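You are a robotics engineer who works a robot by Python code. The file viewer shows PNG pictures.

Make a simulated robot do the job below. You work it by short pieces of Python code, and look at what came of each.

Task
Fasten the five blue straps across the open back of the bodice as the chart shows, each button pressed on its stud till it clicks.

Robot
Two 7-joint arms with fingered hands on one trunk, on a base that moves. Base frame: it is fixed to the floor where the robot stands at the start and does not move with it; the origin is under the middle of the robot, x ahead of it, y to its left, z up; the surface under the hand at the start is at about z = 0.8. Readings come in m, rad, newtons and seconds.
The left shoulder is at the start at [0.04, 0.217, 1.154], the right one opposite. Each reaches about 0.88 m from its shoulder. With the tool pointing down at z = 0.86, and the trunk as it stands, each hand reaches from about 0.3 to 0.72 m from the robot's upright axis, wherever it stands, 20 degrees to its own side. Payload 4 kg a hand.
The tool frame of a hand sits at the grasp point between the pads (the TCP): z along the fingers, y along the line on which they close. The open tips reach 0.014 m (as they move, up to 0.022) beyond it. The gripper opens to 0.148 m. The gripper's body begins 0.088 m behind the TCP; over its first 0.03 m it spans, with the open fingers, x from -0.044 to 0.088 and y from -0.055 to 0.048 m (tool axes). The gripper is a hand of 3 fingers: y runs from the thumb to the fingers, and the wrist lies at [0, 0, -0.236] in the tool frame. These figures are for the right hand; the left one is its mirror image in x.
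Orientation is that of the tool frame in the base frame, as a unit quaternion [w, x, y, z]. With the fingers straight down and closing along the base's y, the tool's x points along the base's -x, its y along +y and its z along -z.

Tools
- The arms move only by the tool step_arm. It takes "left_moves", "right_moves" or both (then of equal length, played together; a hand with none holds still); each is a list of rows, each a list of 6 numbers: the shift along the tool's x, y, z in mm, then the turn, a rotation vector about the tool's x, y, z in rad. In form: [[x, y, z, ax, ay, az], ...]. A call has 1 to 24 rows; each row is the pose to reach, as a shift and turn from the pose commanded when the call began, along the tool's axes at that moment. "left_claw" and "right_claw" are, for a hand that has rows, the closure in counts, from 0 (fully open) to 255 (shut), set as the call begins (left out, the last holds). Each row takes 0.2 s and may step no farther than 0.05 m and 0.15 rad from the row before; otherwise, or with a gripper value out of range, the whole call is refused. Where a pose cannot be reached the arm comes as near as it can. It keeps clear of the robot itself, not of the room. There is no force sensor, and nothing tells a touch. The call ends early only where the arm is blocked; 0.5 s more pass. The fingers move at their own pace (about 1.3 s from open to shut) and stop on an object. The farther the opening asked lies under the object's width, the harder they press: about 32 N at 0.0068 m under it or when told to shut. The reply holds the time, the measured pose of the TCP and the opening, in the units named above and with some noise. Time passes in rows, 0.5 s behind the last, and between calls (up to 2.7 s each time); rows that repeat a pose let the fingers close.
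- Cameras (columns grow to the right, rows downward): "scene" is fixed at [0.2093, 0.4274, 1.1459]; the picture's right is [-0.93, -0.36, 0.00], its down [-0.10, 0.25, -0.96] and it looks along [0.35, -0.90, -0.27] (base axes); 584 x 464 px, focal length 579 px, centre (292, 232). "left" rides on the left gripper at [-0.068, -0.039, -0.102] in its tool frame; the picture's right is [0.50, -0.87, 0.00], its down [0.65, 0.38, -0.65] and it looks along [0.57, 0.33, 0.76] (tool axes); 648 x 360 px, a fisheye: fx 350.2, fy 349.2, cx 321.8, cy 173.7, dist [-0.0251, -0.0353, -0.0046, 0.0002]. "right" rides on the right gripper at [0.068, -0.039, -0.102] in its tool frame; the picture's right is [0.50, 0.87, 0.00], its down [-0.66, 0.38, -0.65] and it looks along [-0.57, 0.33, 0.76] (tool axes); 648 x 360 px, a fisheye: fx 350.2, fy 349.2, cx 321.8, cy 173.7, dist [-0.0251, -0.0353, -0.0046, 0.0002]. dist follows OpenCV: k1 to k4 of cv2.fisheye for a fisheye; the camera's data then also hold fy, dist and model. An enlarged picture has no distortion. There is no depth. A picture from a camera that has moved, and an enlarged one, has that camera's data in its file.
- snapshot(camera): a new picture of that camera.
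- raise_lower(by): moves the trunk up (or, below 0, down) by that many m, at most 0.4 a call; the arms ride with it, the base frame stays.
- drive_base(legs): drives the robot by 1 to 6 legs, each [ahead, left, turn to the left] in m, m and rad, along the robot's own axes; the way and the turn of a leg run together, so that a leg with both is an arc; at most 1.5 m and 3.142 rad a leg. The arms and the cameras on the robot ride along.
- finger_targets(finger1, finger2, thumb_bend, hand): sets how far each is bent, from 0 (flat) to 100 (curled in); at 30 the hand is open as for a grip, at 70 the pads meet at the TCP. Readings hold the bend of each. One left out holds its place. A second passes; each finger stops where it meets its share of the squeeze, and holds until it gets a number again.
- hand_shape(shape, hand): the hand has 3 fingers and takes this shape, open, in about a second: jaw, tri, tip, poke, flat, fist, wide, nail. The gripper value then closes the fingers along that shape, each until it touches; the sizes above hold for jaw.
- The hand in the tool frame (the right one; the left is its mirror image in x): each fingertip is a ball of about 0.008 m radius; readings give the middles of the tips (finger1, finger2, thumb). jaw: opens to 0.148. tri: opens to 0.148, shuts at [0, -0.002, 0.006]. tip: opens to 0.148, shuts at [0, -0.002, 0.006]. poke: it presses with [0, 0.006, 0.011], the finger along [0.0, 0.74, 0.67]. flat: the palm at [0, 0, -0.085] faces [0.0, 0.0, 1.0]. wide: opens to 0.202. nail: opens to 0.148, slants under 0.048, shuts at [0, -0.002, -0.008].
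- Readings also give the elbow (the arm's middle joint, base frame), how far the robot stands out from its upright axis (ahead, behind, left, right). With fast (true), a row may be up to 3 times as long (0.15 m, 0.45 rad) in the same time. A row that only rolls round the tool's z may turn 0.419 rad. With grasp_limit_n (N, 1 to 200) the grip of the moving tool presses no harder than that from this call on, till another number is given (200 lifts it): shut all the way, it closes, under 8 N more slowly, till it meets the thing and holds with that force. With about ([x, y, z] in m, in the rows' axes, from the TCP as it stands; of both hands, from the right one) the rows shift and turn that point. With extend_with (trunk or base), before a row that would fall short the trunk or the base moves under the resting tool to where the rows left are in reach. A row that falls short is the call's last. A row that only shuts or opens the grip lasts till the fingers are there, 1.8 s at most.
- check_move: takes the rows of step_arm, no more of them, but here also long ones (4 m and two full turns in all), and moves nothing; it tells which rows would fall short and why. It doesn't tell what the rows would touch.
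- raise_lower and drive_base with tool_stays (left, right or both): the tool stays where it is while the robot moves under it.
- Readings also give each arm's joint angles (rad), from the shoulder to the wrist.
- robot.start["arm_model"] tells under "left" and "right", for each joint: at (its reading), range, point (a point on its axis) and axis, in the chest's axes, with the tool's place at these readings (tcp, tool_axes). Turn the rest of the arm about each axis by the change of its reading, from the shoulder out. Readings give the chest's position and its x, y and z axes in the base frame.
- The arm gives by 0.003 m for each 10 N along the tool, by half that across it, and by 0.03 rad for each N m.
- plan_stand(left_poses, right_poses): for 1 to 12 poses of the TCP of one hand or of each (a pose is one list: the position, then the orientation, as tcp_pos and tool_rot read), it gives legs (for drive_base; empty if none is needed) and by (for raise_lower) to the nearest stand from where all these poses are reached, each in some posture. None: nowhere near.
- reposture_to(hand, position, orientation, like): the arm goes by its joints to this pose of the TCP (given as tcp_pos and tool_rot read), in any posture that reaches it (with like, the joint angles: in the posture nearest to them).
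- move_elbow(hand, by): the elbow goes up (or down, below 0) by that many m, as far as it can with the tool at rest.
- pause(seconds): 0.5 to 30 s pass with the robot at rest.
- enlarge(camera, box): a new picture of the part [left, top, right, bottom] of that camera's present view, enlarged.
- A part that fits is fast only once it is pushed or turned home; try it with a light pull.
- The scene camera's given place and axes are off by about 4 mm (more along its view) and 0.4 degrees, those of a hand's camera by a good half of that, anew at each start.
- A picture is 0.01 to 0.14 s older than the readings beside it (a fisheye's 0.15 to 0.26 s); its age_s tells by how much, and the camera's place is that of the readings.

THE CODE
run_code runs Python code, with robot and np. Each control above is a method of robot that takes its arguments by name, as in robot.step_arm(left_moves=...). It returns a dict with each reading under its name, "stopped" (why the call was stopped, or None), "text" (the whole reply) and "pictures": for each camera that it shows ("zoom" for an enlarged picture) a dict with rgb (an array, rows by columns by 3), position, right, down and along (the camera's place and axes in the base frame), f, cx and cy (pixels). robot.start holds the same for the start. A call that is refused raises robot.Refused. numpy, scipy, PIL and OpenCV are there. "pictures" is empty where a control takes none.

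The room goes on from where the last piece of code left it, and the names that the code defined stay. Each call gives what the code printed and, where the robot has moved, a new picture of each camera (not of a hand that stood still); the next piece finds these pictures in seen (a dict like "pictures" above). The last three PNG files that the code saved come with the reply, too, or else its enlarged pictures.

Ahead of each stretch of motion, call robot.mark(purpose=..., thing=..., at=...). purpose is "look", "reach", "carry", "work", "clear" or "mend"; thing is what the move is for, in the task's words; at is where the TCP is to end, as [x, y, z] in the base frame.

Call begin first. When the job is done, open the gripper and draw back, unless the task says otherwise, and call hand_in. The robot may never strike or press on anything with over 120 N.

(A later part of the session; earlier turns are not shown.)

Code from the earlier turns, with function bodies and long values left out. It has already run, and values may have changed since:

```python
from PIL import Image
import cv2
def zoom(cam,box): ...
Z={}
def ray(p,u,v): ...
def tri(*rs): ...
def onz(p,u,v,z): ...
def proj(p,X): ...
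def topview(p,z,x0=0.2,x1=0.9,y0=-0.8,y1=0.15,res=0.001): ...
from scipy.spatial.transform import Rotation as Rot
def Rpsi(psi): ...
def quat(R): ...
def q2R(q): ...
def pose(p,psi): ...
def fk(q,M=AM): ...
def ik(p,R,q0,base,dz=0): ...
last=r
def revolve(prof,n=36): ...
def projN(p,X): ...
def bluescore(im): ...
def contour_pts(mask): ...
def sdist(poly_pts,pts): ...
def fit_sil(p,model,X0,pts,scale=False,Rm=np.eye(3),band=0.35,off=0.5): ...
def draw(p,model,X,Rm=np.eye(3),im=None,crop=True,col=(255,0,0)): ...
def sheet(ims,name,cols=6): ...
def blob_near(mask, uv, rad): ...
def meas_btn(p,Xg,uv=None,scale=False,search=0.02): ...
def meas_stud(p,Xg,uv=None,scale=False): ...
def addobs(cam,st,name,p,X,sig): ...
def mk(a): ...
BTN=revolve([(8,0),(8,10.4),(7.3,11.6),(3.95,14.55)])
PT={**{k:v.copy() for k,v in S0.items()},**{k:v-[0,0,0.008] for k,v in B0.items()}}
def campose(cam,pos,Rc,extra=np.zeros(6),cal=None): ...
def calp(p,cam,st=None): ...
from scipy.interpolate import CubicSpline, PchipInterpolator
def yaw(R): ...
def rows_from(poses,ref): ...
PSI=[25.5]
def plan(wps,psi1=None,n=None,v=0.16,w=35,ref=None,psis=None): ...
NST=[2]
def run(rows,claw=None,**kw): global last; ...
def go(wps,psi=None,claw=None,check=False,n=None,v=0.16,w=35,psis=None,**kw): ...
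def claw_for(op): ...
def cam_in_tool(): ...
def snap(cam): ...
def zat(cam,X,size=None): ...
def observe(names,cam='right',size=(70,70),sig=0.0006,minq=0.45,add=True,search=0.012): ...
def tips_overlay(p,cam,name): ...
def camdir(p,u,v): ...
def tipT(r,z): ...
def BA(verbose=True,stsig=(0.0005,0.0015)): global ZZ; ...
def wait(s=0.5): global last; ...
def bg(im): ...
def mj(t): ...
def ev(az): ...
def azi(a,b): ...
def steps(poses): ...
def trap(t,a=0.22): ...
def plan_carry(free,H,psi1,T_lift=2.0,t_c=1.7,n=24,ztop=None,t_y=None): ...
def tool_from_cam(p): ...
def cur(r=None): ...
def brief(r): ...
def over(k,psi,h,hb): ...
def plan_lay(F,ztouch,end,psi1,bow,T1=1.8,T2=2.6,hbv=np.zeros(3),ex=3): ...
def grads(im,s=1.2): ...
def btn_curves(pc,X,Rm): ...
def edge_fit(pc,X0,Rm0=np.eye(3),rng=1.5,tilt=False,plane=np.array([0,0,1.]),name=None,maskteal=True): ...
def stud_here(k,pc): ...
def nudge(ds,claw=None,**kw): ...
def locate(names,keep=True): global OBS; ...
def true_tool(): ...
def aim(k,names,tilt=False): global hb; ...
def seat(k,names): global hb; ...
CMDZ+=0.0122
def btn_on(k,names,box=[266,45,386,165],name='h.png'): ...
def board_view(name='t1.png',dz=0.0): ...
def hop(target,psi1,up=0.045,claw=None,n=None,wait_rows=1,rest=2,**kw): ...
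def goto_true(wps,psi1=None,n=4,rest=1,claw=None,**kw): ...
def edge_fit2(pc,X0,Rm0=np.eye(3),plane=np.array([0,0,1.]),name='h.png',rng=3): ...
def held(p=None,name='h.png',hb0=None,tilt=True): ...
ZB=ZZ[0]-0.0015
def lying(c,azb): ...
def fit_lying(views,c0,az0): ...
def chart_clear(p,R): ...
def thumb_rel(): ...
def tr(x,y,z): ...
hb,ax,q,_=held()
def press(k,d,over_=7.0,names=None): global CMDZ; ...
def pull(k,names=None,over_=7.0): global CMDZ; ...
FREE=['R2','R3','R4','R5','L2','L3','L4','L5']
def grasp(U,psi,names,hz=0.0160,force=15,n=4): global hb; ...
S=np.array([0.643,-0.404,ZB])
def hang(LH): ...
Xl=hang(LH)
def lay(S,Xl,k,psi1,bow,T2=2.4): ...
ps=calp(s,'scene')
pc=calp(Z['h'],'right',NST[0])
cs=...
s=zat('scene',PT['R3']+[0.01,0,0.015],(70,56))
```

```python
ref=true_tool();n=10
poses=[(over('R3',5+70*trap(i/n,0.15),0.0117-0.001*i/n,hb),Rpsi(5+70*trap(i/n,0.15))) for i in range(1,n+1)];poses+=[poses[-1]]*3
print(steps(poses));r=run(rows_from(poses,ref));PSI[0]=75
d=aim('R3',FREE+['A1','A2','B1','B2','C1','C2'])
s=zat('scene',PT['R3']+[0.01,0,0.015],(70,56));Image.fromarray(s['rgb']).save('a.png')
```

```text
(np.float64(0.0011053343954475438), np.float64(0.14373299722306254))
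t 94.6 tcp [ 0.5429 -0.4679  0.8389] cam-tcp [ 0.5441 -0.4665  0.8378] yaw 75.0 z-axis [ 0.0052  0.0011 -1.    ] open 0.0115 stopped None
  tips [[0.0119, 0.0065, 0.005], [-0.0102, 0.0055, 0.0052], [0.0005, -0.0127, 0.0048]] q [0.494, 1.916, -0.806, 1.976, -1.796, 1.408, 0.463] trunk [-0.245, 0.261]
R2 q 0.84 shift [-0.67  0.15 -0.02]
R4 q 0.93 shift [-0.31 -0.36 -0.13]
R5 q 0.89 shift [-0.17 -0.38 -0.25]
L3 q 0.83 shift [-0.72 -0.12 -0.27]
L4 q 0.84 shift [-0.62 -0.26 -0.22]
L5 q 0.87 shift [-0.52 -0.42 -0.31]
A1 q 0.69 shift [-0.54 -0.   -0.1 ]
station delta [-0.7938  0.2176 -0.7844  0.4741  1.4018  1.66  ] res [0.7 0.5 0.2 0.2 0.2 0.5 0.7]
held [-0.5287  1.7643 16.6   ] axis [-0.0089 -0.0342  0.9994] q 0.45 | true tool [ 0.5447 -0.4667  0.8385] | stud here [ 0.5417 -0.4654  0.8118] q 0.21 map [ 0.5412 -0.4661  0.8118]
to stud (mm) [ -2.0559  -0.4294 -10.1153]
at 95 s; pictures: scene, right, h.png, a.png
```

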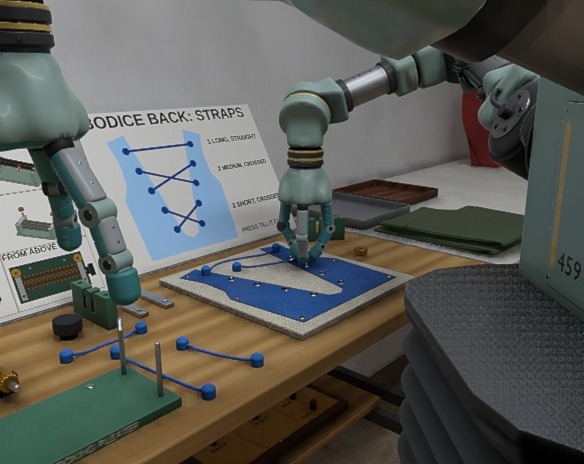

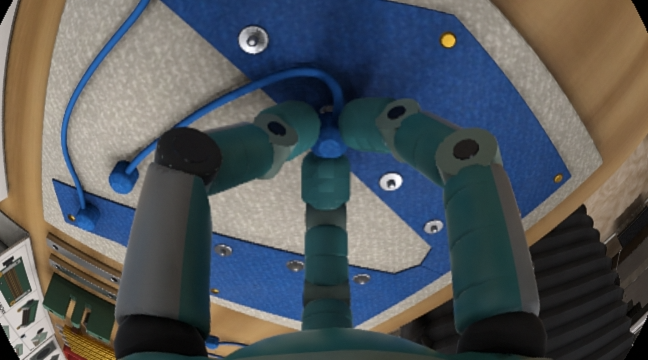

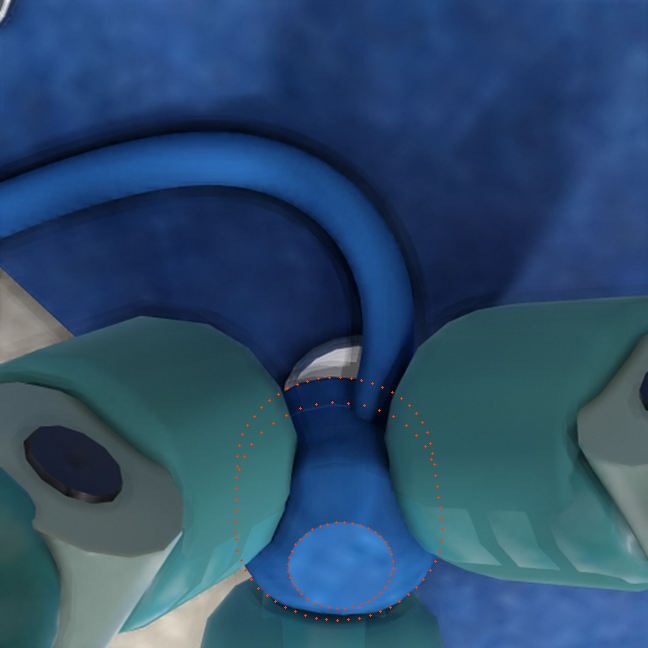

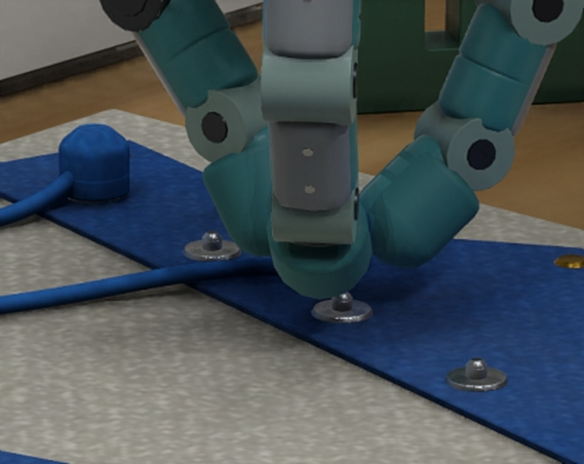

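```python
def press(k,d,over_=7.0,names=None):
    global CMDZ
    dx,dy=d[:2];zs=d[2]+1.2;CMDZ=true_tool()[0][2]+(zs-over_)*1e-3
    top=zs+6.0
    zz=([top*0.25,top*0.65,top] if top<-8 else [top*0.4,top])+[zs+2.5,zs-0.5,zs-3.5,zs-over_,zs-over_,zs-over_]
    r=nudge([[dx,dy,z] for z in zz])
    seat(k,names or [n for n in FREE+['A1','A2','B1','B2','C1','C2'] if n!=k and n in PT])
robot.mark(purpose='work',thing='button of the first medium strap on the third right stud',at=list(over('R3',75,0.0012,hb)))
press('R3',d)
```

```text
t 96.3 tcp [ 0.5423 -0.4668  0.8279] cam-tcp [ 0.5414 -0.4666  0.8281] yaw 74.9 z-axis [ 0.0048  0.0011 -1.    ] open 0.0118 stopped None
  tips [[0.0111, 0.0071, 0.0054], [-0.0102, 0.0055, 0.0052], [0.0005, -0.0127, 0.0048]] q [0.492, 1.906, -0.836, 1.977, -1.805, 1.374, 0.482] trunk [-0.245, 0.261]
R2 q 0.82 shift [-1.33  0.03 -0.19]
R4 q 0.87 shift [-1.2  -0.47  0.19]
R5 q 0.87 shift [-1.07 -0.57  0.26]
L3 q 0.63 shift [-1.63  0.02 -0.23]
L4 q 0.89 shift [-1.52 -0.23  0.  ]
L5 q 0.79 shift [-1.42 -0.48  0.13]
station delta [-1.114  -0.012  -0.3927  0.7389 -1.6226  0.8342] res [0.1 0.3 0.2 0.4 0.2 0.2]
held [-0.625   2.1622 16.6   ] axis [0.004  0.0094 0.9999] | true tool [ 0.5427 -0.4666  0.8283] cmd z 0.8226 | button-stud (mm) [-0.2727  0.6891 -0.0524]
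at 96 s; pictures: scene, right, h.png, a.png
```

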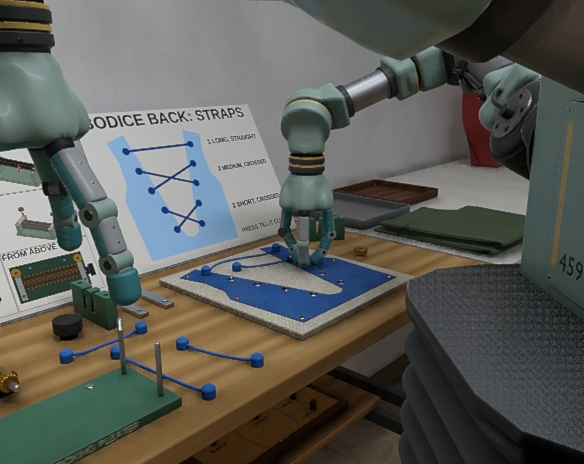

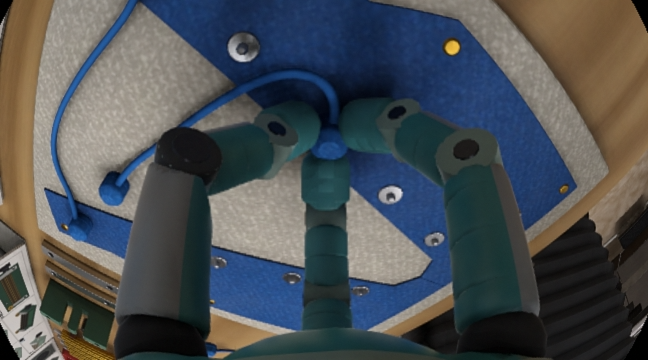

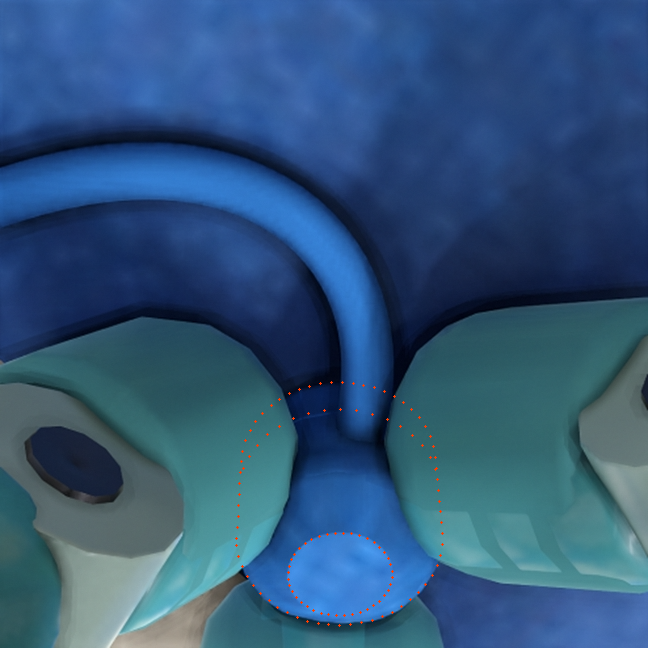

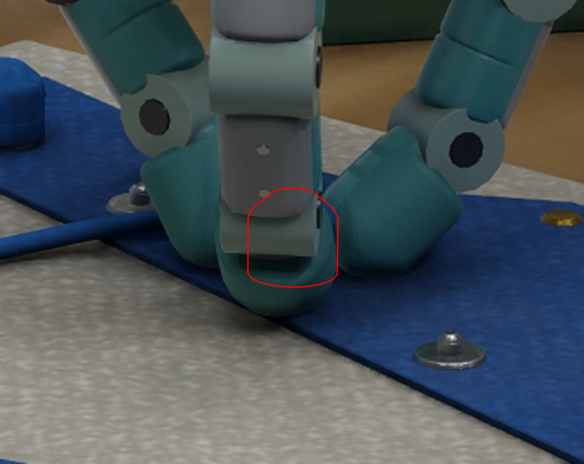

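```python
FREE.remove('R3');NB=FREE+['A1','A2','B1','B2','C1','C2']
pull('R3',NB)
s=zoom('scene',[190,225,330,320]);Image.fromarray(s['rgb']).save('b.png');ps=calp(s,'scene')
```

```text
t 97.8 tcp [ 0.5419 -0.4686  0.8309] cam-tcp [ 0.5407 -0.4671  0.8306] yaw 74.9 z-axis [ 0.0033 -0.     -1.    ] open 0.0102 stopped None
  tips [[0.0116, 0.0075, 0.0064], [-0.0105, 0.0057, 0.0064], [0.0, -0.0132, 0.006]] q [0.494, 1.915, -0.829, 1.984, -1.798, 1.382, 0.48] trunk [-0.245, 0.261]
R2 q 0.85 shift [-1.73 -0.32 -0.39]
R4 q 0.88 shift [-1.43 -0.94 -0.1 ]
R5 q 0.89 shift [-1.21 -1.05 -0.14]
L3 q 0.65 shift [-1.8  -0.28 -0.71]
L4 q 0.87 shift [-1.72 -0.59 -0.51]
L5 q 0.81 shift [-1.56 -0.9  -0.45]
station delta [-1.6924  0.2649 -0.6714 -0.46   -0.2838  0.847 ] res [0.3 0.4 0.1 0.  0.3 0.1]
true tool [ 0.5424 -0.4669  0.8314] cmd z 0.8333 | off if seated (mm) [-0.0646 -0.0356] = lift of -0.02 mm q 0.45
at 98 s; pictures: scene, right, h.png, a.png, b.png
```

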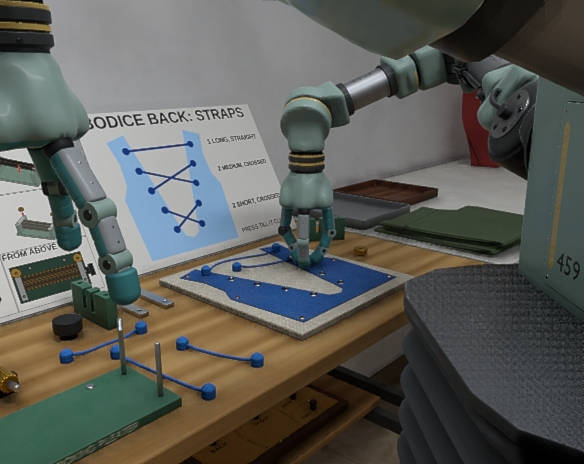

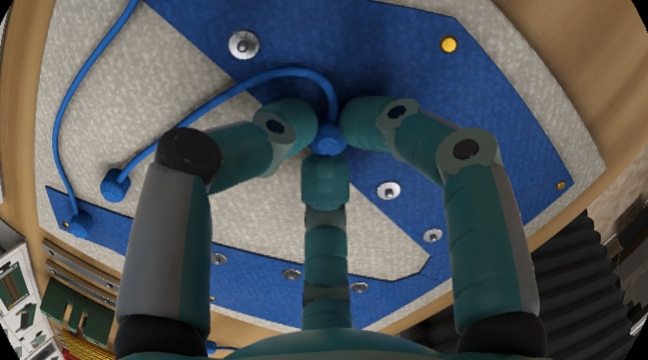

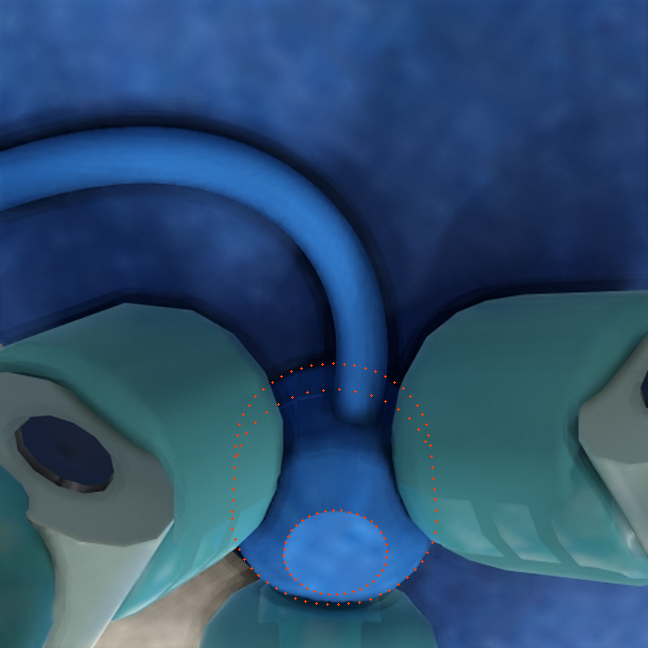

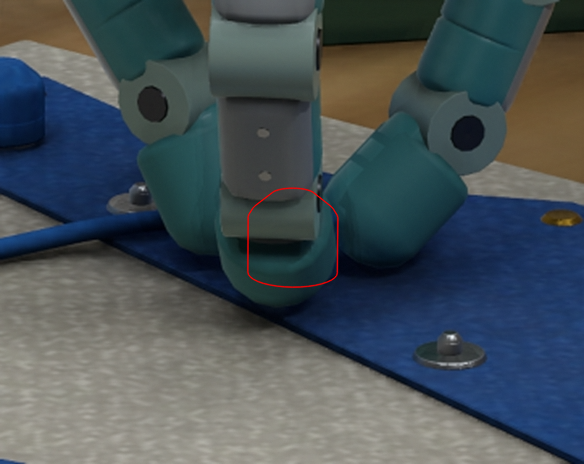

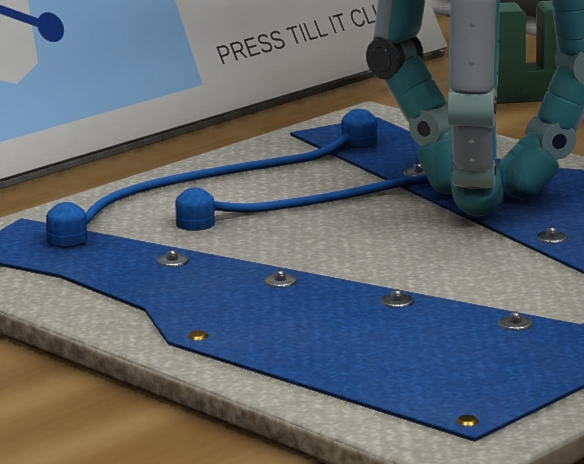

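```python
def find_loose(Sg,ps=None):
    ps=calp(zat('scene',np.array(Sg)+[0,0,0.007],(80,64)),'scene')
    X,q,_=meas_btn(ps,Sg,search=0.014);o=ps['position'];U=o+(X-o)*(Sg[2]-o[2])/(X[2]-o[2])
    Image.fromarray(draw(ps,BTN,U,crop=False)).save('a.png');print('loose',U,'q %.2f'%q);return U
def hand_top(name='t1.png',dz=0.002):
    Image.fromarray(topview(calp(snap('right'),'right',NST[0]),ZB+dz,0.40,0.74,-0.58,-0.28,0.0005)).save(name)
U=find_loose(S);hand_top()
pcf=calp(snap('right'),'right',NST[0]);print('cord az',azi(U,onz(pcf,140,159,ZB+0.004))%360)
```

```text
loose [ 0.6432 -0.404   0.8103] q 0.91
cord az 233.70182396823435
at 98 s; pictures: a.png, t1.png
```

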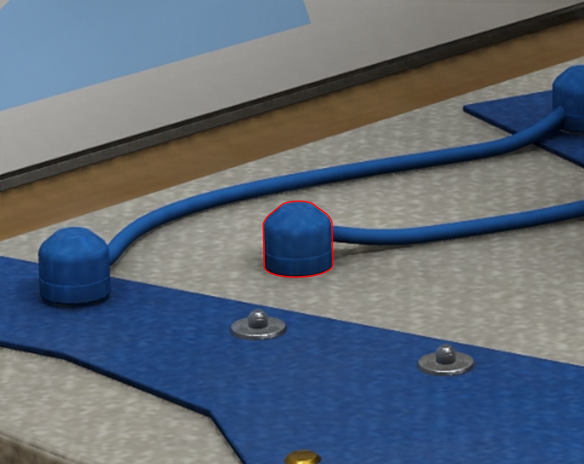

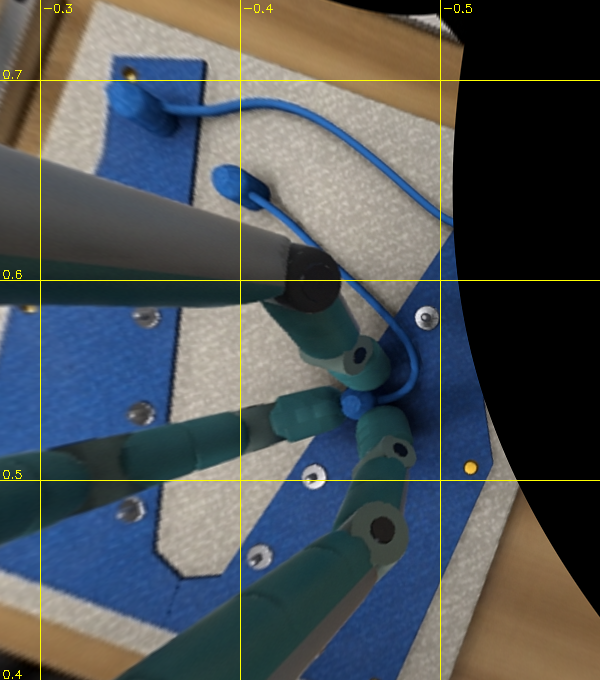

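```python
robot.mark(purpose='reach',thing='second button of the first medium strap',at=list(U+[0,0,0.016]))
def pregrasp(U,psi,names,up=0.035):
    hop(np.array(U)+[0,0,0.044],psi,up=up,claw=claw_for(0.032),rest=3,grasp_limit_n=200)
    try: locate(names,keep=False)
    except Exception as e: print('no locate')
    Z['h']=zoom('right',[246,20,406,180]);pc=calp(Z['h'],'right',NST[0])
    Xh,q,_=meas_btn(pc,U);o=pc['position'];U2=o+(Xh-o)*(U[2]-o[2])/(Xh[2]-o[2]);print('button',U2,'q %.2f'%q,'was',U,'tool',true_tool()[0])
    im=draw(pc,BTN,U2,crop=False)
    for T in tipT(0.025,0.0163): im=draw(pc,revolve([(7,0),(7,0.1)]),U2+[0,0,0.0163]+Rpsi(psi)@T,im=im,crop=False,col=(255,255,0))
    Image.fromarray(im).save('b.png');return U2
U2=pregrasp(U,138,NB)
```

```text
steps (np.float64(0.015067013497712568), np.float64(0.11016077581725163)) 18
t 102.5 tcp [ 0.6433 -0.4035  0.8576] cam-tcp [ 0.6448 -0.4037  0.8573] yaw 138.2 z-axis [ 0.0004 -0.0016 -1.    ] open 0.0313 stopped None
  tips [[0.0214, 0.0125, 0.0066], [-0.0205, 0.0126, 0.0059], [0.0005, -0.0239, 0.0065]] q [-0.476, 1.876, 0.241, 1.681, -1.775, 1.541, -0.667] trunk [-0.245, 0.261]
R4 q 0.88 shift [-0.23 -2.    0.6 ]
R5 q 0.87 shift [-0.29 -2.16  0.38]
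L3 q 0.90 shift [-1.16 -2.54 -0.  ]
L4 q 0.92 shift [-0.93 -2.45  0.07]
L5 q 0.85 shift [-0.79 -2.54  0.03]
A1 q 0.80 shift [-1.85 -1.58 -1.24]
B2 q 0.68 shift [-2.02 -1.58 -0.87]
C2 q 0.83 shift [-2.04 -1.42 -1.61]
station delta [-2.4718 -0.246  -1.4178  1.4302 -0.3432 -0.9611] res [0.2 0.2 0.3 0.2 0.4 0.7 0.5 0.6]
button [ 0.6438 -0.4047  0.8103] q 0.88 was [ 0.6432 -0.404   0.8103] tool [ 0.6465 -0.4015  0.8581]
at 102 s; pictures: scene, right, b.png
```

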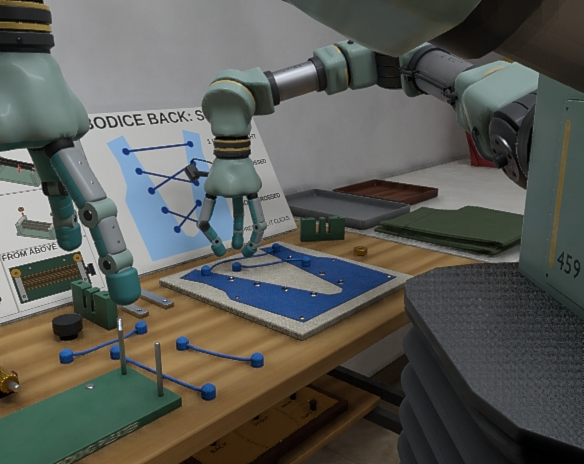

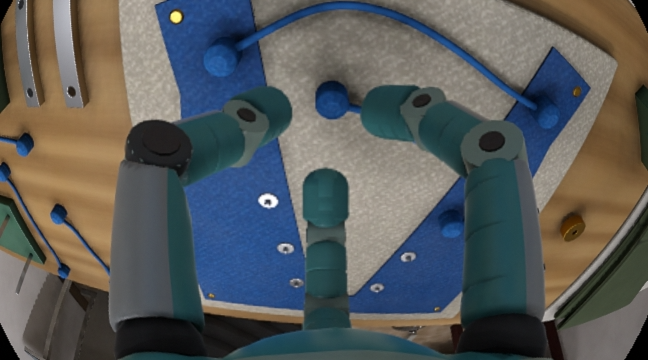

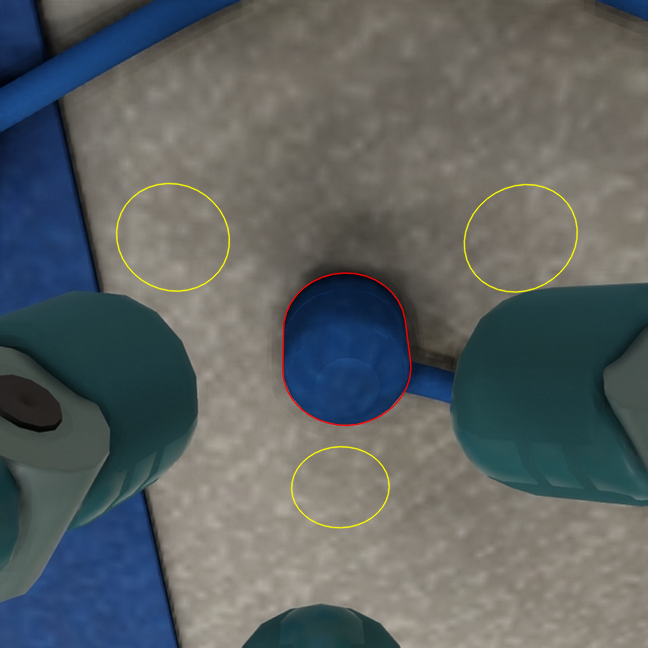

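```python
def grip_ok():
    tips=np.array(last['right_fingertips']);rr=np.linalg.norm(tips[:,:2],axis=1)
    ok=np.linalg.norm(hb[:2])<0.0026 and 0.009<last['right_opening']<0.016 and rr.max()<0.0162
    print('tip radii',rr*1e3,'ok',ok);return ok
def carry2(k,psi1,h=0.024,via=None):
    ref=true_tool();t=ref[0];E=over(k,psi1,h,hb);y0=PSI[0]
    n=int(max(7,np.ceil(abs(psi1-y0)/6.2)+2,np.linalg.norm(E-t)/0.009));poses=[]
    for i in range(1,n+1):
        a=0.5-0.5*np.cos(np.pi*np.clip((i-1)/(n-1),0,1));p=t+(E-t)*a;p[2]=t[2]+(E[2]-t[2])*np.sin(np.pi/2*min(1,i/4.5))**1.5
        if via is not None: p=p+np.array(via)*np.sin(np.pi*a)
        poses.append((p,Rpsi(y0+(psi1-y0)*trap((i-1)/(n-1),0.2))))
    poses+=[poses[-1]]*3;print(steps(poses));run(rows_from(poses,ref));PSI[0]=psi1
grasp((U+U2)/2,138,NB)
if grip_ok():
    robot.mark(purpose='carry',thing='second button of the first medium strap',at=list(over('L2',150,0.0012,hb)))
    carry2('L2',150);d=aim('L2',NB);hand_top()
    s=zat('scene',PT['L2']+[-0.01,0,0.015],(80,64));Image.fromarray(s['rgb']).save('a.png')
```

```text
steps (np.float64(0.010195117109172185), np.float64(0.0015119296646688744))
t 103.6 tcp [ 0.6422 -0.4057  0.8277] cam-tcp [ 0.6412 -0.4051  0.8266] yaw 138.2 z-axis [ 0.0001  0.0006 -1.    ] open 0.0317 stopped None
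  tips [[0.0214, 0.0125, 0.0066], [-0.0205, 0.0126, 0.0059], [0.0005, -0.0239, 0.0065]] q [-0.546, 1.85, 0.246, 1.691, -1.784, 1.461, -0.623] trunk [-0.245, 0.261]
t 105.3 tcp [ 0.6416 -0.405   0.826 ] cam-tcp [ 0.6414 -0.4054  0.8267] yaw 138.2 z-axis [ 0.0021  0.0003 -1.    ] open 0.0088 stopped None
  tips [[0.0134, 0.008, 0.0066], [-0.0088, 0.0046, 0.0049], [-0.0004, -0.0112, 0.0057]] q [-0.546, 1.85, 0.246, 1.693, -1.784, 1.459, -0.623] trunk [-0.245, 0.261]
R4 q 0.85 shift [-0.06 -1.55  0.33]
R5 q 0.82 shift [-0.15 -1.73  0.19]
L3 q 0.91 shift [-0.95 -1.93  0.02]
L4 q 0.84 shift [-0.75 -1.93  0.04]
L5 q 0.80 shift [-0.64 -2.05 -0.01]
A1 q 0.79 shift [-1.83 -1.17 -0.77]
A2 q 0.76 shift [-1.81 -1.71 -0.51]
B2 q 0.70 shift [-2.14 -1.4  -0.4 ]
station delta [-1.7435 -0.3974 -1.0845  0.5716 -0.7425  0.728 ] res [0.2 0.2 0.2 0.1 0.3 0.5 0.3 0.6]
expected [ 0.8279 -0.0213 16.9977]
held [ 1.2098  2.6141 16.9977] [ 0.0214 -0.0066  0.9997] q 0.46
tip radii [15.6064  9.9298 11.2071] ok False
at 105 s; pictures: scene, right, h.png, a.png
```

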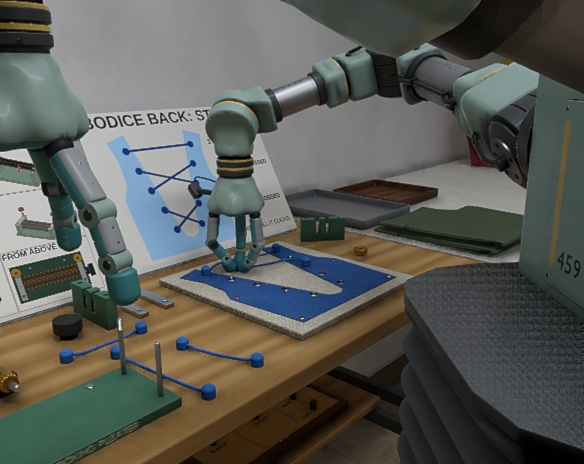

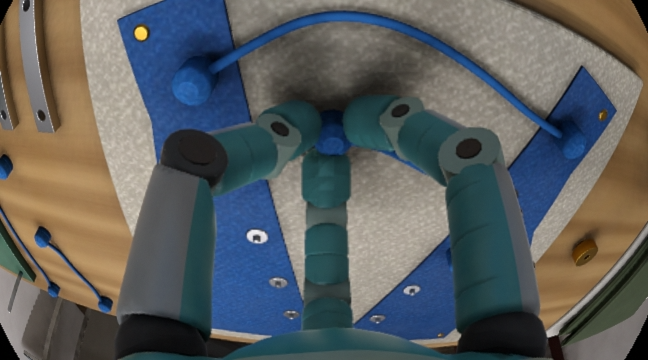

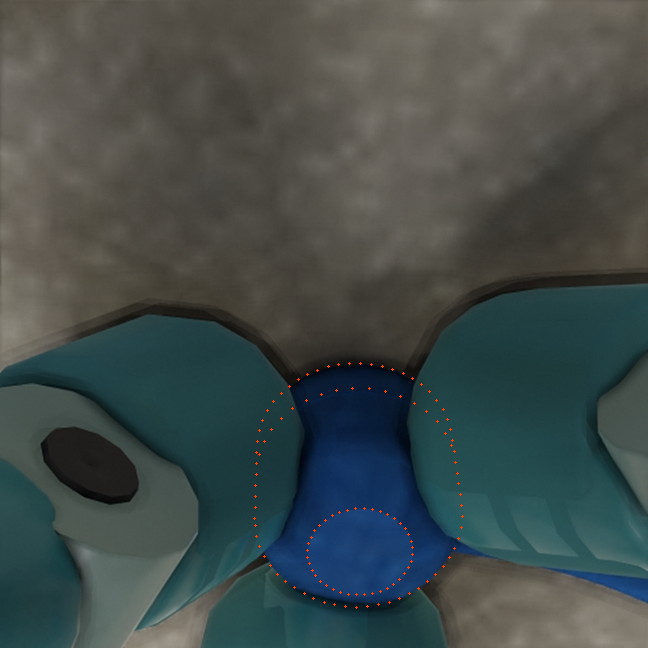

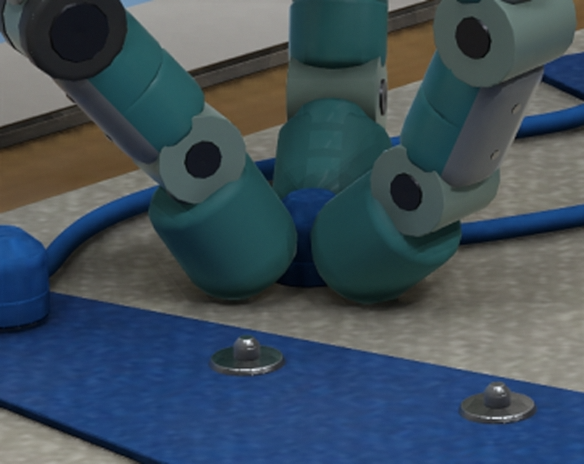

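```python
robot.mark(purpose='carry',thing='second button of the first medium strap',at=list(over('L2',150,0.0012,hb)))
r=nudge([[0,0,1.5],[0,0,3.5],[0,0,3.5],[0,0,3.5]])
hb[2]=0.0166;hb,ax,q,_=held();print(hb*1e3,ax,q);grip_ok();locate(NB,keep=False)
```

```text
t 106.2 tcp [ 0.6418 -0.4068  0.8292] cam-tcp [ 0.64   -0.4066  0.8292] yaw 138.2 z-axis [ 0.0003  0.0011 -1.    ] open 0.0083 stopped None
  tips [[0.0136, 0.0082, 0.0062], [-0.0089, 0.006, 0.005], [-0.0004, -0.0112, 0.0057]] q [-0.536, 1.85, 0.239, 1.691, -1.785, 1.468, -0.628] trunk [-0.245, 0.261]
[ 1.2299  2.8962 16.6   ] [ 0.0485 -0.0209  0.9986] 0.4185185035085112
tip radii [15.8808 10.7336 11.2071] ok False
R4 q 0.86 shift [-1.01 -1.59  2.  ]
R5 q 0.84 shift [-1.   -1.86  1.92]
L3 q 0.91 shift [-2.36 -2.01  1.51]
L4 q 0.83 shift [-1.93 -2.09  1.71]
L5 q 0.80 shift [-1.66 -2.3   1.74]
A1 q 0.79 shift [-3.38 -1.1   0.91]
A2 q 0.77 shift [-3.19 -2.01  1.35]
B2 q 0.73 shift [-3.73 -1.66  1.51]
station delta [-2.0849 -2.1935 -0.9566  1.5404 -0.4993  1.8182] res [0.3 0.3 0.4 0.1 0.4 0.7 0.3 0.8]
at 106 s; pictures: scene, h.png
```

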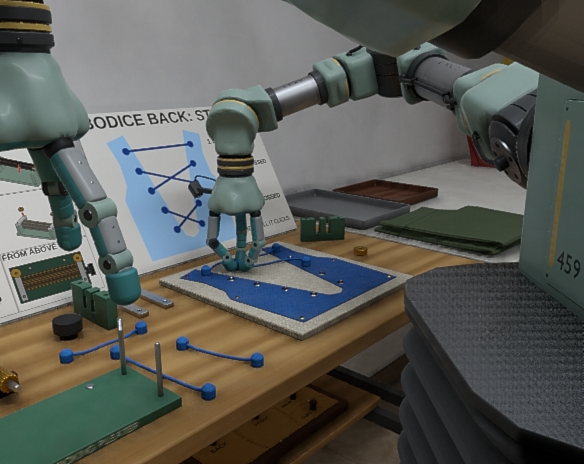

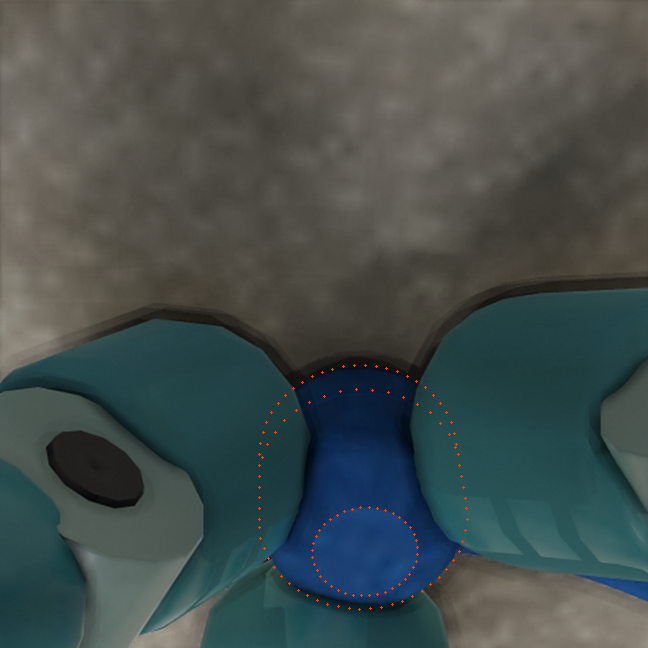

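```python
r=nudge([[0,0,0]]*4,claw=claw_for(0.008),grasp_limit_n=200)
hb,ax,q,_=held();print(hb*1e3,ax,q);grip_ok();locate(NB,keep=False);print(true_tool()[0])
s=zat('scene',U+[0,0,0.008],(60,48));Image.fromarray(s['rgb']).save('a.png')
```

```text
t 107.7 tcp [ 0.6419 -0.4066  0.8294] cam-tcp [ 0.6401 -0.4064  0.8294] yaw 138.2 z-axis [ 0.0003  0.0008 -1.    ] open 0.0081 stopped None
  tips [[0.0114, 0.0081, 0.0075], [-0.011, 0.0064, 0.0061], [0.0003, -0.014, 0.0072]] q [-0.536, 1.85, 0.241, 1.691, -1.784, 1.468, -0.628] trunk [-0.245, 0.261]
[-0.7291  0.5777 16.6   ] [ 0.1728 -0.0723  0.9823] 0.4401621169240791
tip radii [13.9846 12.7264 14.0032] ok False
R4 q 0.87 shift [-0.67 -1.65  1.41]
R5 q 0.86 shift [-0.71 -1.94  1.31]
L3 q 0.91 shift [-1.99 -2.16  1.02]
L4 q 0.83 shift [-1.61 -2.23  1.15]
L5 q 0.82 shift [-1.38 -2.4   1.15]
A1 q 0.78 shift [-3.19 -1.27  0.37]
A2 q 0.72 shift [-2.89 -2.03  0.75]
B2 q 0.74 shift [-3.58 -1.77  0.95]
station delta [-2.1525 -1.6388 -1.2996  1.3909 -0.347   1.9569] res [0.3 0.3 0.4 0.1 0.4 0.5 0.4 1. ]
[ 0.6428 -0.4048  0.8292]
at 108 s; pictures: scene, h.png, a.png
```

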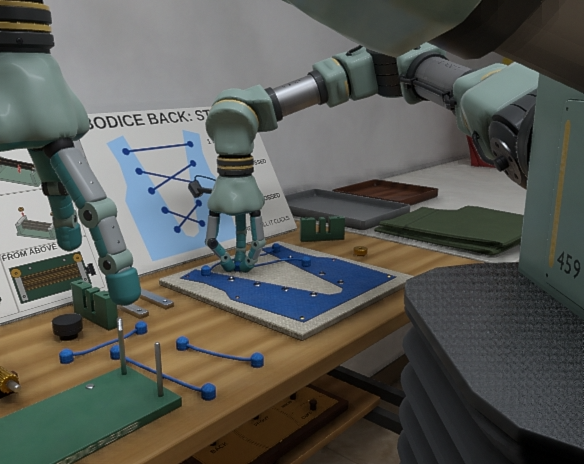

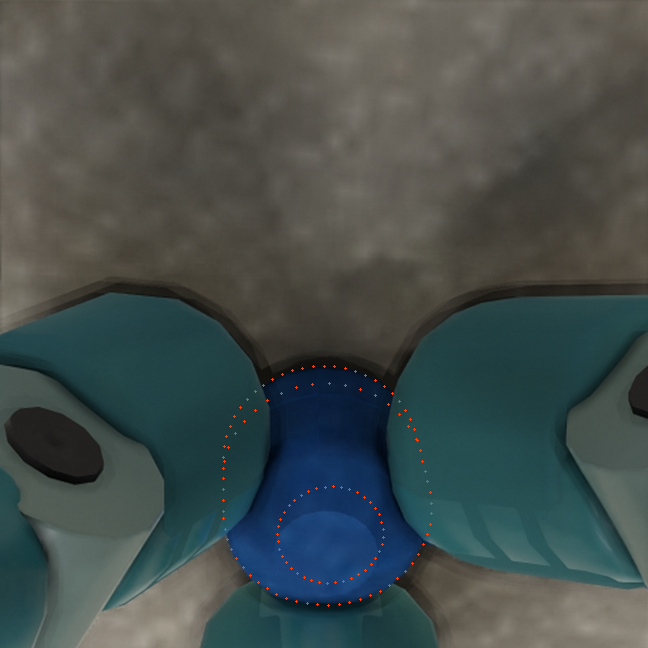

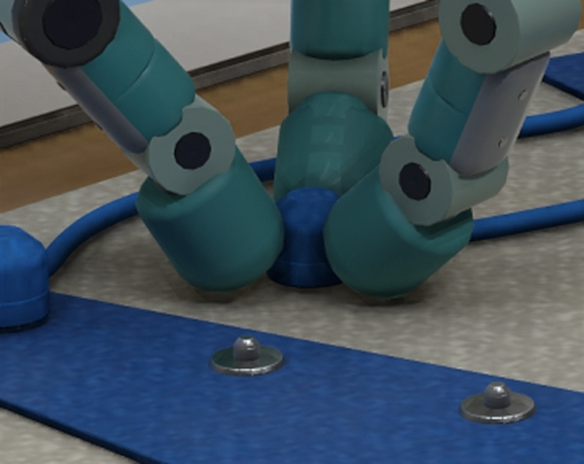

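```python
robot.mark(purpose='mend',thing='second button of the first medium strap',at=list(U+[0,0,0.016]))
r=nudge([[0,0,-2],[0,0,-3.5],[0,0,-3.5]],claw=claw_for(0.014))
r=nudge([[0,0,0]]*4,claw=247)
locate(NB,keep=False);t,R=true_tool();print(t);hb=np.array([0,0,np.clip(t[2]-ZB,0.0158,0.0175)])
def edge_fit2(pc,X0,Rm0=np.eye(3),plane=np.array([0,0,1.]),name='h.png',rng=3):
    best=None;e1=np.cross(plane,[1,0,0.]);e1/=np.linalg.norm(e1);e2=np.cross(plane,e1)
    for a,b in [(0,0),(.05,0),(-.05,0),(0,.05),(0,-.05)]:
        Ri=Rot.from_rotvec(a*e1+b*e2).as_matrix()@Rm0
        o=edge_fit(pc,X0,Ri,rng=rng,tilt=True,plane=plane);sc_=o[2]-0.4*np.linalg.norm(o[1][:,2]-Rm0[:,2])
        if best is None or sc_>best[0]: best=(sc_,o)
    X,Rm,q=best[1];out=pc['rgb'].copy()
    for u,v in btn_curves(pc,X,Rm)[0][::3]: cv2.circle(out,(int(u),int(v)),1,(255,60,0),-1)
    if name: Image.fromarray(out).save(name)
    return best[1]
hb,ax,q,_=held();print(hb*1e3,ax,q);grip_ok()
s=zat('scene',U+[0,0,0.008],(60,48));Image.fromarray(s['rgb']).save('a.png')
```

```text
t 109.4 tcp [ 0.641  -0.4069  0.8265] cam-tcp [ 0.6411 -0.4062  0.825 ] yaw 138.3 z-axis [ 0.0002 -0.0009 -1.    ] open 0.0155 stopped None
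  tips [[0.0091, 0.0075, 0.0036], [-0.0098, 0.006, 0.0034], [0.0001, -0.0139, 0.0047]] q [-0.543, 1.848, 0.241, 1.693, -1.785, 1.459, -0.623] trunk [-0.245, 0.261]
t 110.4 tcp [ 0.641  -0.407   0.8264] cam-tcp [ 0.6411 -0.4062  0.825 ] yaw 138.3 z-axis [ 0.0002 -0.0009 -1.    ] open 0.0147 stopped None
  tips [[0.0091, 0.0075, 0.0036], [-0.0098, 0.006, 0.0034], [0.0001, -0.0139, 0.0047]] q [-0.543, 1.848, 0.241, 1.693, -1.785, 1.459, -0.623] trunk [-0.245, 0.261]
R4 q 0.85 shift [ 0.23 -1.58 -0.2 ]
R5 q 0.82 shift [ 0.09 -1.79 -0.35]
L3 q 0.91 shift [-0.58 -1.96 -0.44]
L4 q 0.83 shift [-0.44 -1.97 -0.47]
L5 q 0.79 shift [-0.4  -2.12 -0.55]
A1 q 0.79 shift [-1.76 -1.37 -1.3 ]
A2 q 0.72 shift [-1.65 -1.83 -1.1 ]
B2 q 0.75 shift [-2.26 -1.65 -0.98]
station delta [-1.4527  0.1009 -1.4223  0.5691 -1.6474  1.272 ] res [0.2 0.3 0.2 0.1 0.3 0.5 0.4 1. ]
[ 0.6424 -0.4047  0.8261]
[-1.1676  0.2752 15.8   ] [0.0258 0.0374 0.999 ] 0.40155640010782795
tip radii [11.7924 11.4909 13.9004] ok True
at 110 s; pictures: scene, right, h.png, a.png
```

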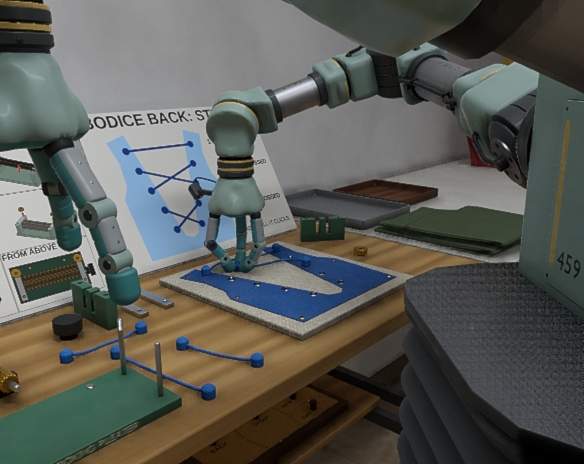

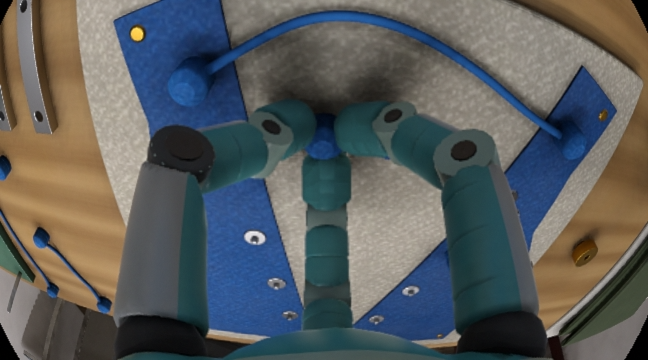

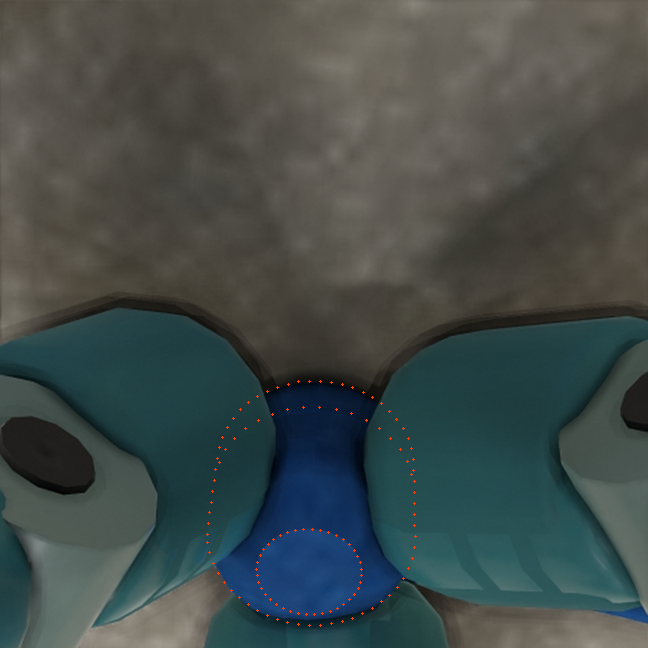

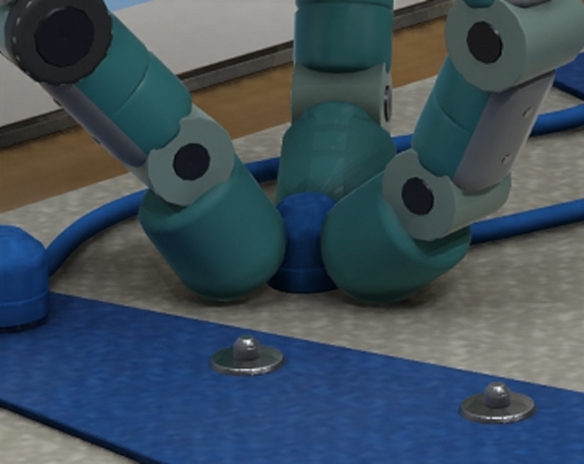

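```python
robot.mark(purpose='carry',thing='second button of the first medium strap',at=list(over('L2',150,0.0012,hb)))
hb[2]=0.0164
carry2('L2',150);d=aim('L2',NB);grip_ok();hand_top()
s=zat('scene',PT['L2']+[-0.005,0,0.018],(70,56));ps=calp(s,'scene');t,R=true_tool()
Image.fromarray(draw(ps,BTN,t+R@hb,crop=False)).save('a.png')
```

```text
(np.float64(0.012687806329796516), np.float64(0.04363323129985827))
t 112.5 tcp [ 0.6311 -0.3595  0.8517] cam-tcp [ 0.631  -0.3609  0.8508] yaw 149.8 z-axis [ 0.0055  0.0014 -1.    ] open 0.0147 stopped None
  tips [[0.0091, 0.0075, 0.0036], [-0.0098, 0.006, 0.0034], [0.0001, -0.0139, 0.0047]] q [-0.559, 1.913, 0.312, 1.798, -1.768, 1.473, -0.689] trunk [-0.245, 0.261]
R2 q 0.87 shift [ 0.37 -0.8   0.42]
R4 q 0.85 shift [ 0.6  -1.9   0.15]
R5 q 0.86 shift [ 0.51 -2.31 -0.07]
L2 q 0.67 shift [-0.57 -2.47  0.29]
A1 q 0.81 shift [-1.84 -2.1  -1.56]
A2 q 0.80 shift [-1.86 -2.73 -1.25]
B2 q 0.74 shift [-2.37 -2.24 -1.28]
C2 q 0.86 shift [-2.07 -1.94 -1.93]
station delta [-2.3645  0.0135 -1.9776  1.372  -0.8851  1.3427] res [0.2 0.1 0.  0.2 1.  0.3 0.6 0.8]
held [-1.5206  0.3655 16.4   ] axis [0.0105 0.0307 0.9995] q 0.41 | true tool [ 0.6324 -0.3584  0.8522] | stud here [ 0.6304 -0.3582  0.8118] q 0.60 map [ 0.6304 -0.3581  0.8118]
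to stud (mm) [ -0.6124  -0.2832 -23.9989]
tip radii [11.7924 11.4909 13.9004] ok True
at 113 s; pictures: scene, right, h.png, t1.png, a.png
```

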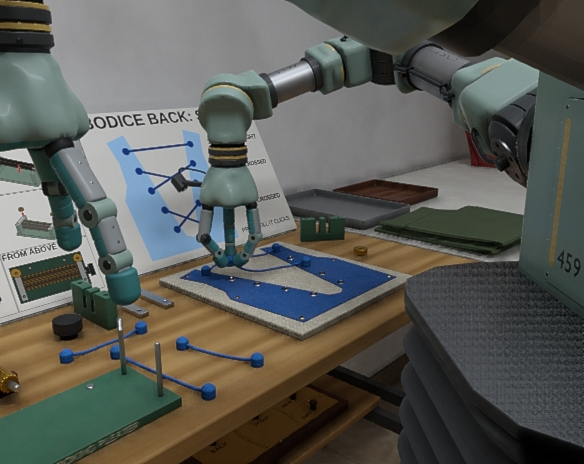

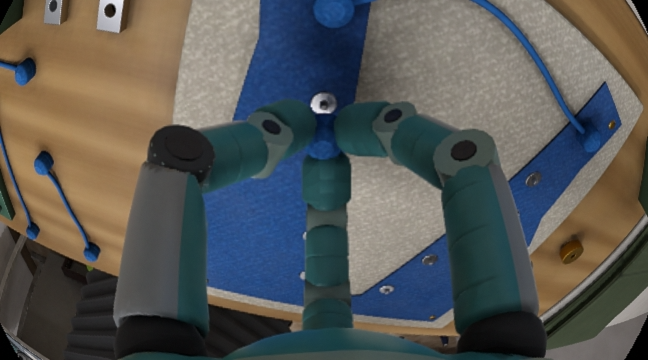

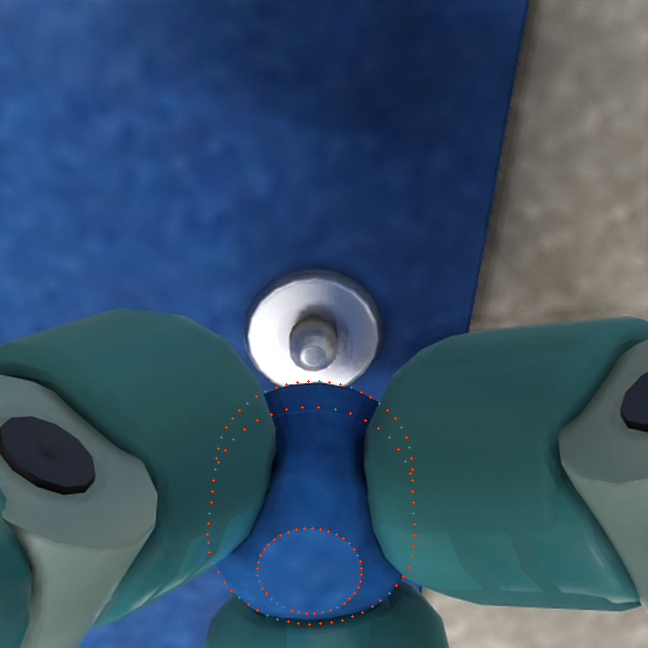

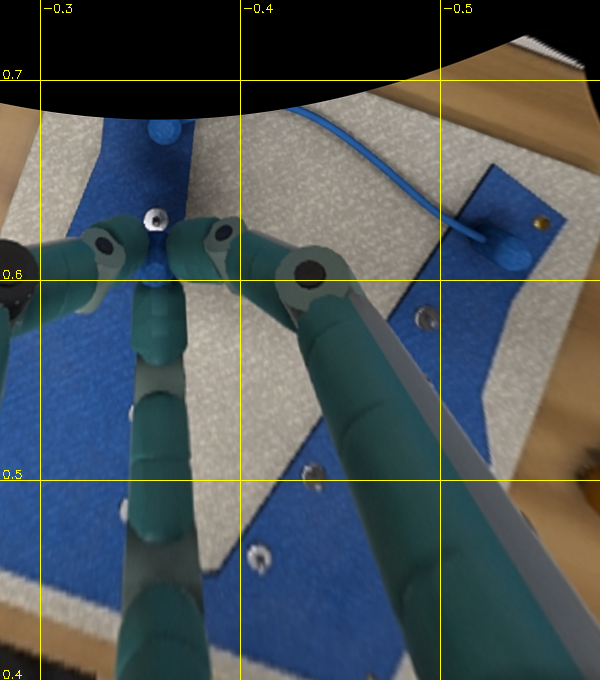

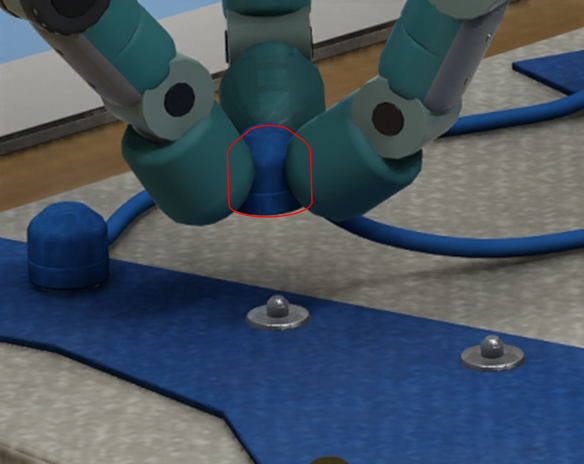

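```python
def seat(k,names):
    locate(names,keep=False);p=zoom('right',[266,45,386,165]);t,R=true_tool();pc=calp(p,'right',NST[0])
    X,Rm,q=edge_fit2(pc,PT[k]+[0,0,0.0012],name='h2.png',rng=2)
    o=pc['position'];dv=X+[0,0,0.007]-o;dh=dv[:2]/np.linalg.norm(dv[:2]);e=(X-PT[k])[:2]*1e3
    lift=(e@dh)*-dv[2]/np.linalg.norm(dv[:2]);side=e@np.array([-dh[1],dh[0]])
    print('PRESSED: tool',t,'load %.0f N'%((t[2]-CMDZ)/0.0003),'lift %.2f side %.2f'%(lift,side),'axis',Rm[:,2],'q %.2f'%q)
    global SEATED;SEATED=abs(lift)<1.0 and abs(side)<0.8 and Rm[2,2]>0.996 and t[2]-PT[k][2]<0.0185
hb[2]=0.0159
robot.mark(purpose='work',thing='button of the first medium strap on the second left stud',at=list(over('L2',150,0.0012,hb)))
FREE.remove('L2');NB=FREE+['A1','A2','B1','B2','C1','C2']
press('L2',[-0.85,-0.28,-24.5])
if SEATED: pull('L2',NB)
```

```text
t 114.5 tcp [ 0.6295 -0.3601  0.8284] cam-tcp [ 0.6309 -0.3596  0.8268] yaw 149.8 z-axis [ 0.0116 -0.0008 -0.9999] open 0.0155 stopped None
  tips [[0.0092, 0.0063, 0.0038], [-0.0098, 0.006, 0.0034], [-0.001, -0.013, 0.0037]] q [-0.634, 1.908, 0.323, 1.799, -1.775, 1.396, -0.648] trunk [-0.245, 0.261]
R2 q 0.82 shift [ 0.4  -0.03 -0.39]
R4 q 0.85 shift [ 0.68 -0.74 -0.67]
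R5 q 0.85 shift [ 0.63 -1.   -0.86]
A1 q 0.82 shift [-0.5  -1.35 -1.84]
A2 q 0.80 shift [-0.59 -1.57 -1.74]
B2 q 0.77 shift [-1.06 -1.41 -1.66]
station delta [-0.9515  0.5264 -1.6281  0.1606 -1.3646 -0.319 ] res [0.4 0.1 0.1 1.2 0.4 1.2]
PRESSED: tool [ 0.6316 -0.3585  0.8284] load 22 N lift 0.32 side -0.04 axis [-0.0001  0.0002  1.    ] q 0.39
t 115.8 tcp [ 0.6293 -0.3624  0.8297] cam-tcp [ 0.6298 -0.3602  0.8298] yaw 149.8 z-axis [ 0.0052  0.0026 -1.    ] open 0.0138 stopped None
  tips [[0.0107, 0.0074, 0.0054], [-0.0107, 0.007, 0.005], [0.0, -0.0147, 0.0061]] q [-0.609, 1.906, 0.312, 1.805, -1.773, 1.414, -0.654] trunk [-0.245, 0.261]
R2 q 0.84 shift [-0.09 -0.19  0.3 ]
R4 q 0.85 shift [ 0.27 -0.98  0.17]
R5 q 0.86 shift [ 0.26 -1.27  0.01]
A1 q 0.82 shift [-1.44 -1.31 -0.9 ]
A2 q 0.80 shift [-1.48 -1.89 -0.71]
B2 q 0.75 shift [-2.03 -1.59 -0.54]
station delta [-1.1357 -0.4286 -1.4513  0.4609 -1.2649  1.1223] res [0.4 0.2 0.1 1.2 0.6 1.2]
true tool [ 0.6311 -0.3589  0.8306] cmd z 0.8326 | off if seated (mm) [-0.2995 -0.2185] = lift of 0.43 mm q 0.51
at 116 s; pictures: scene, right, h2.png, h.png, a.png
```

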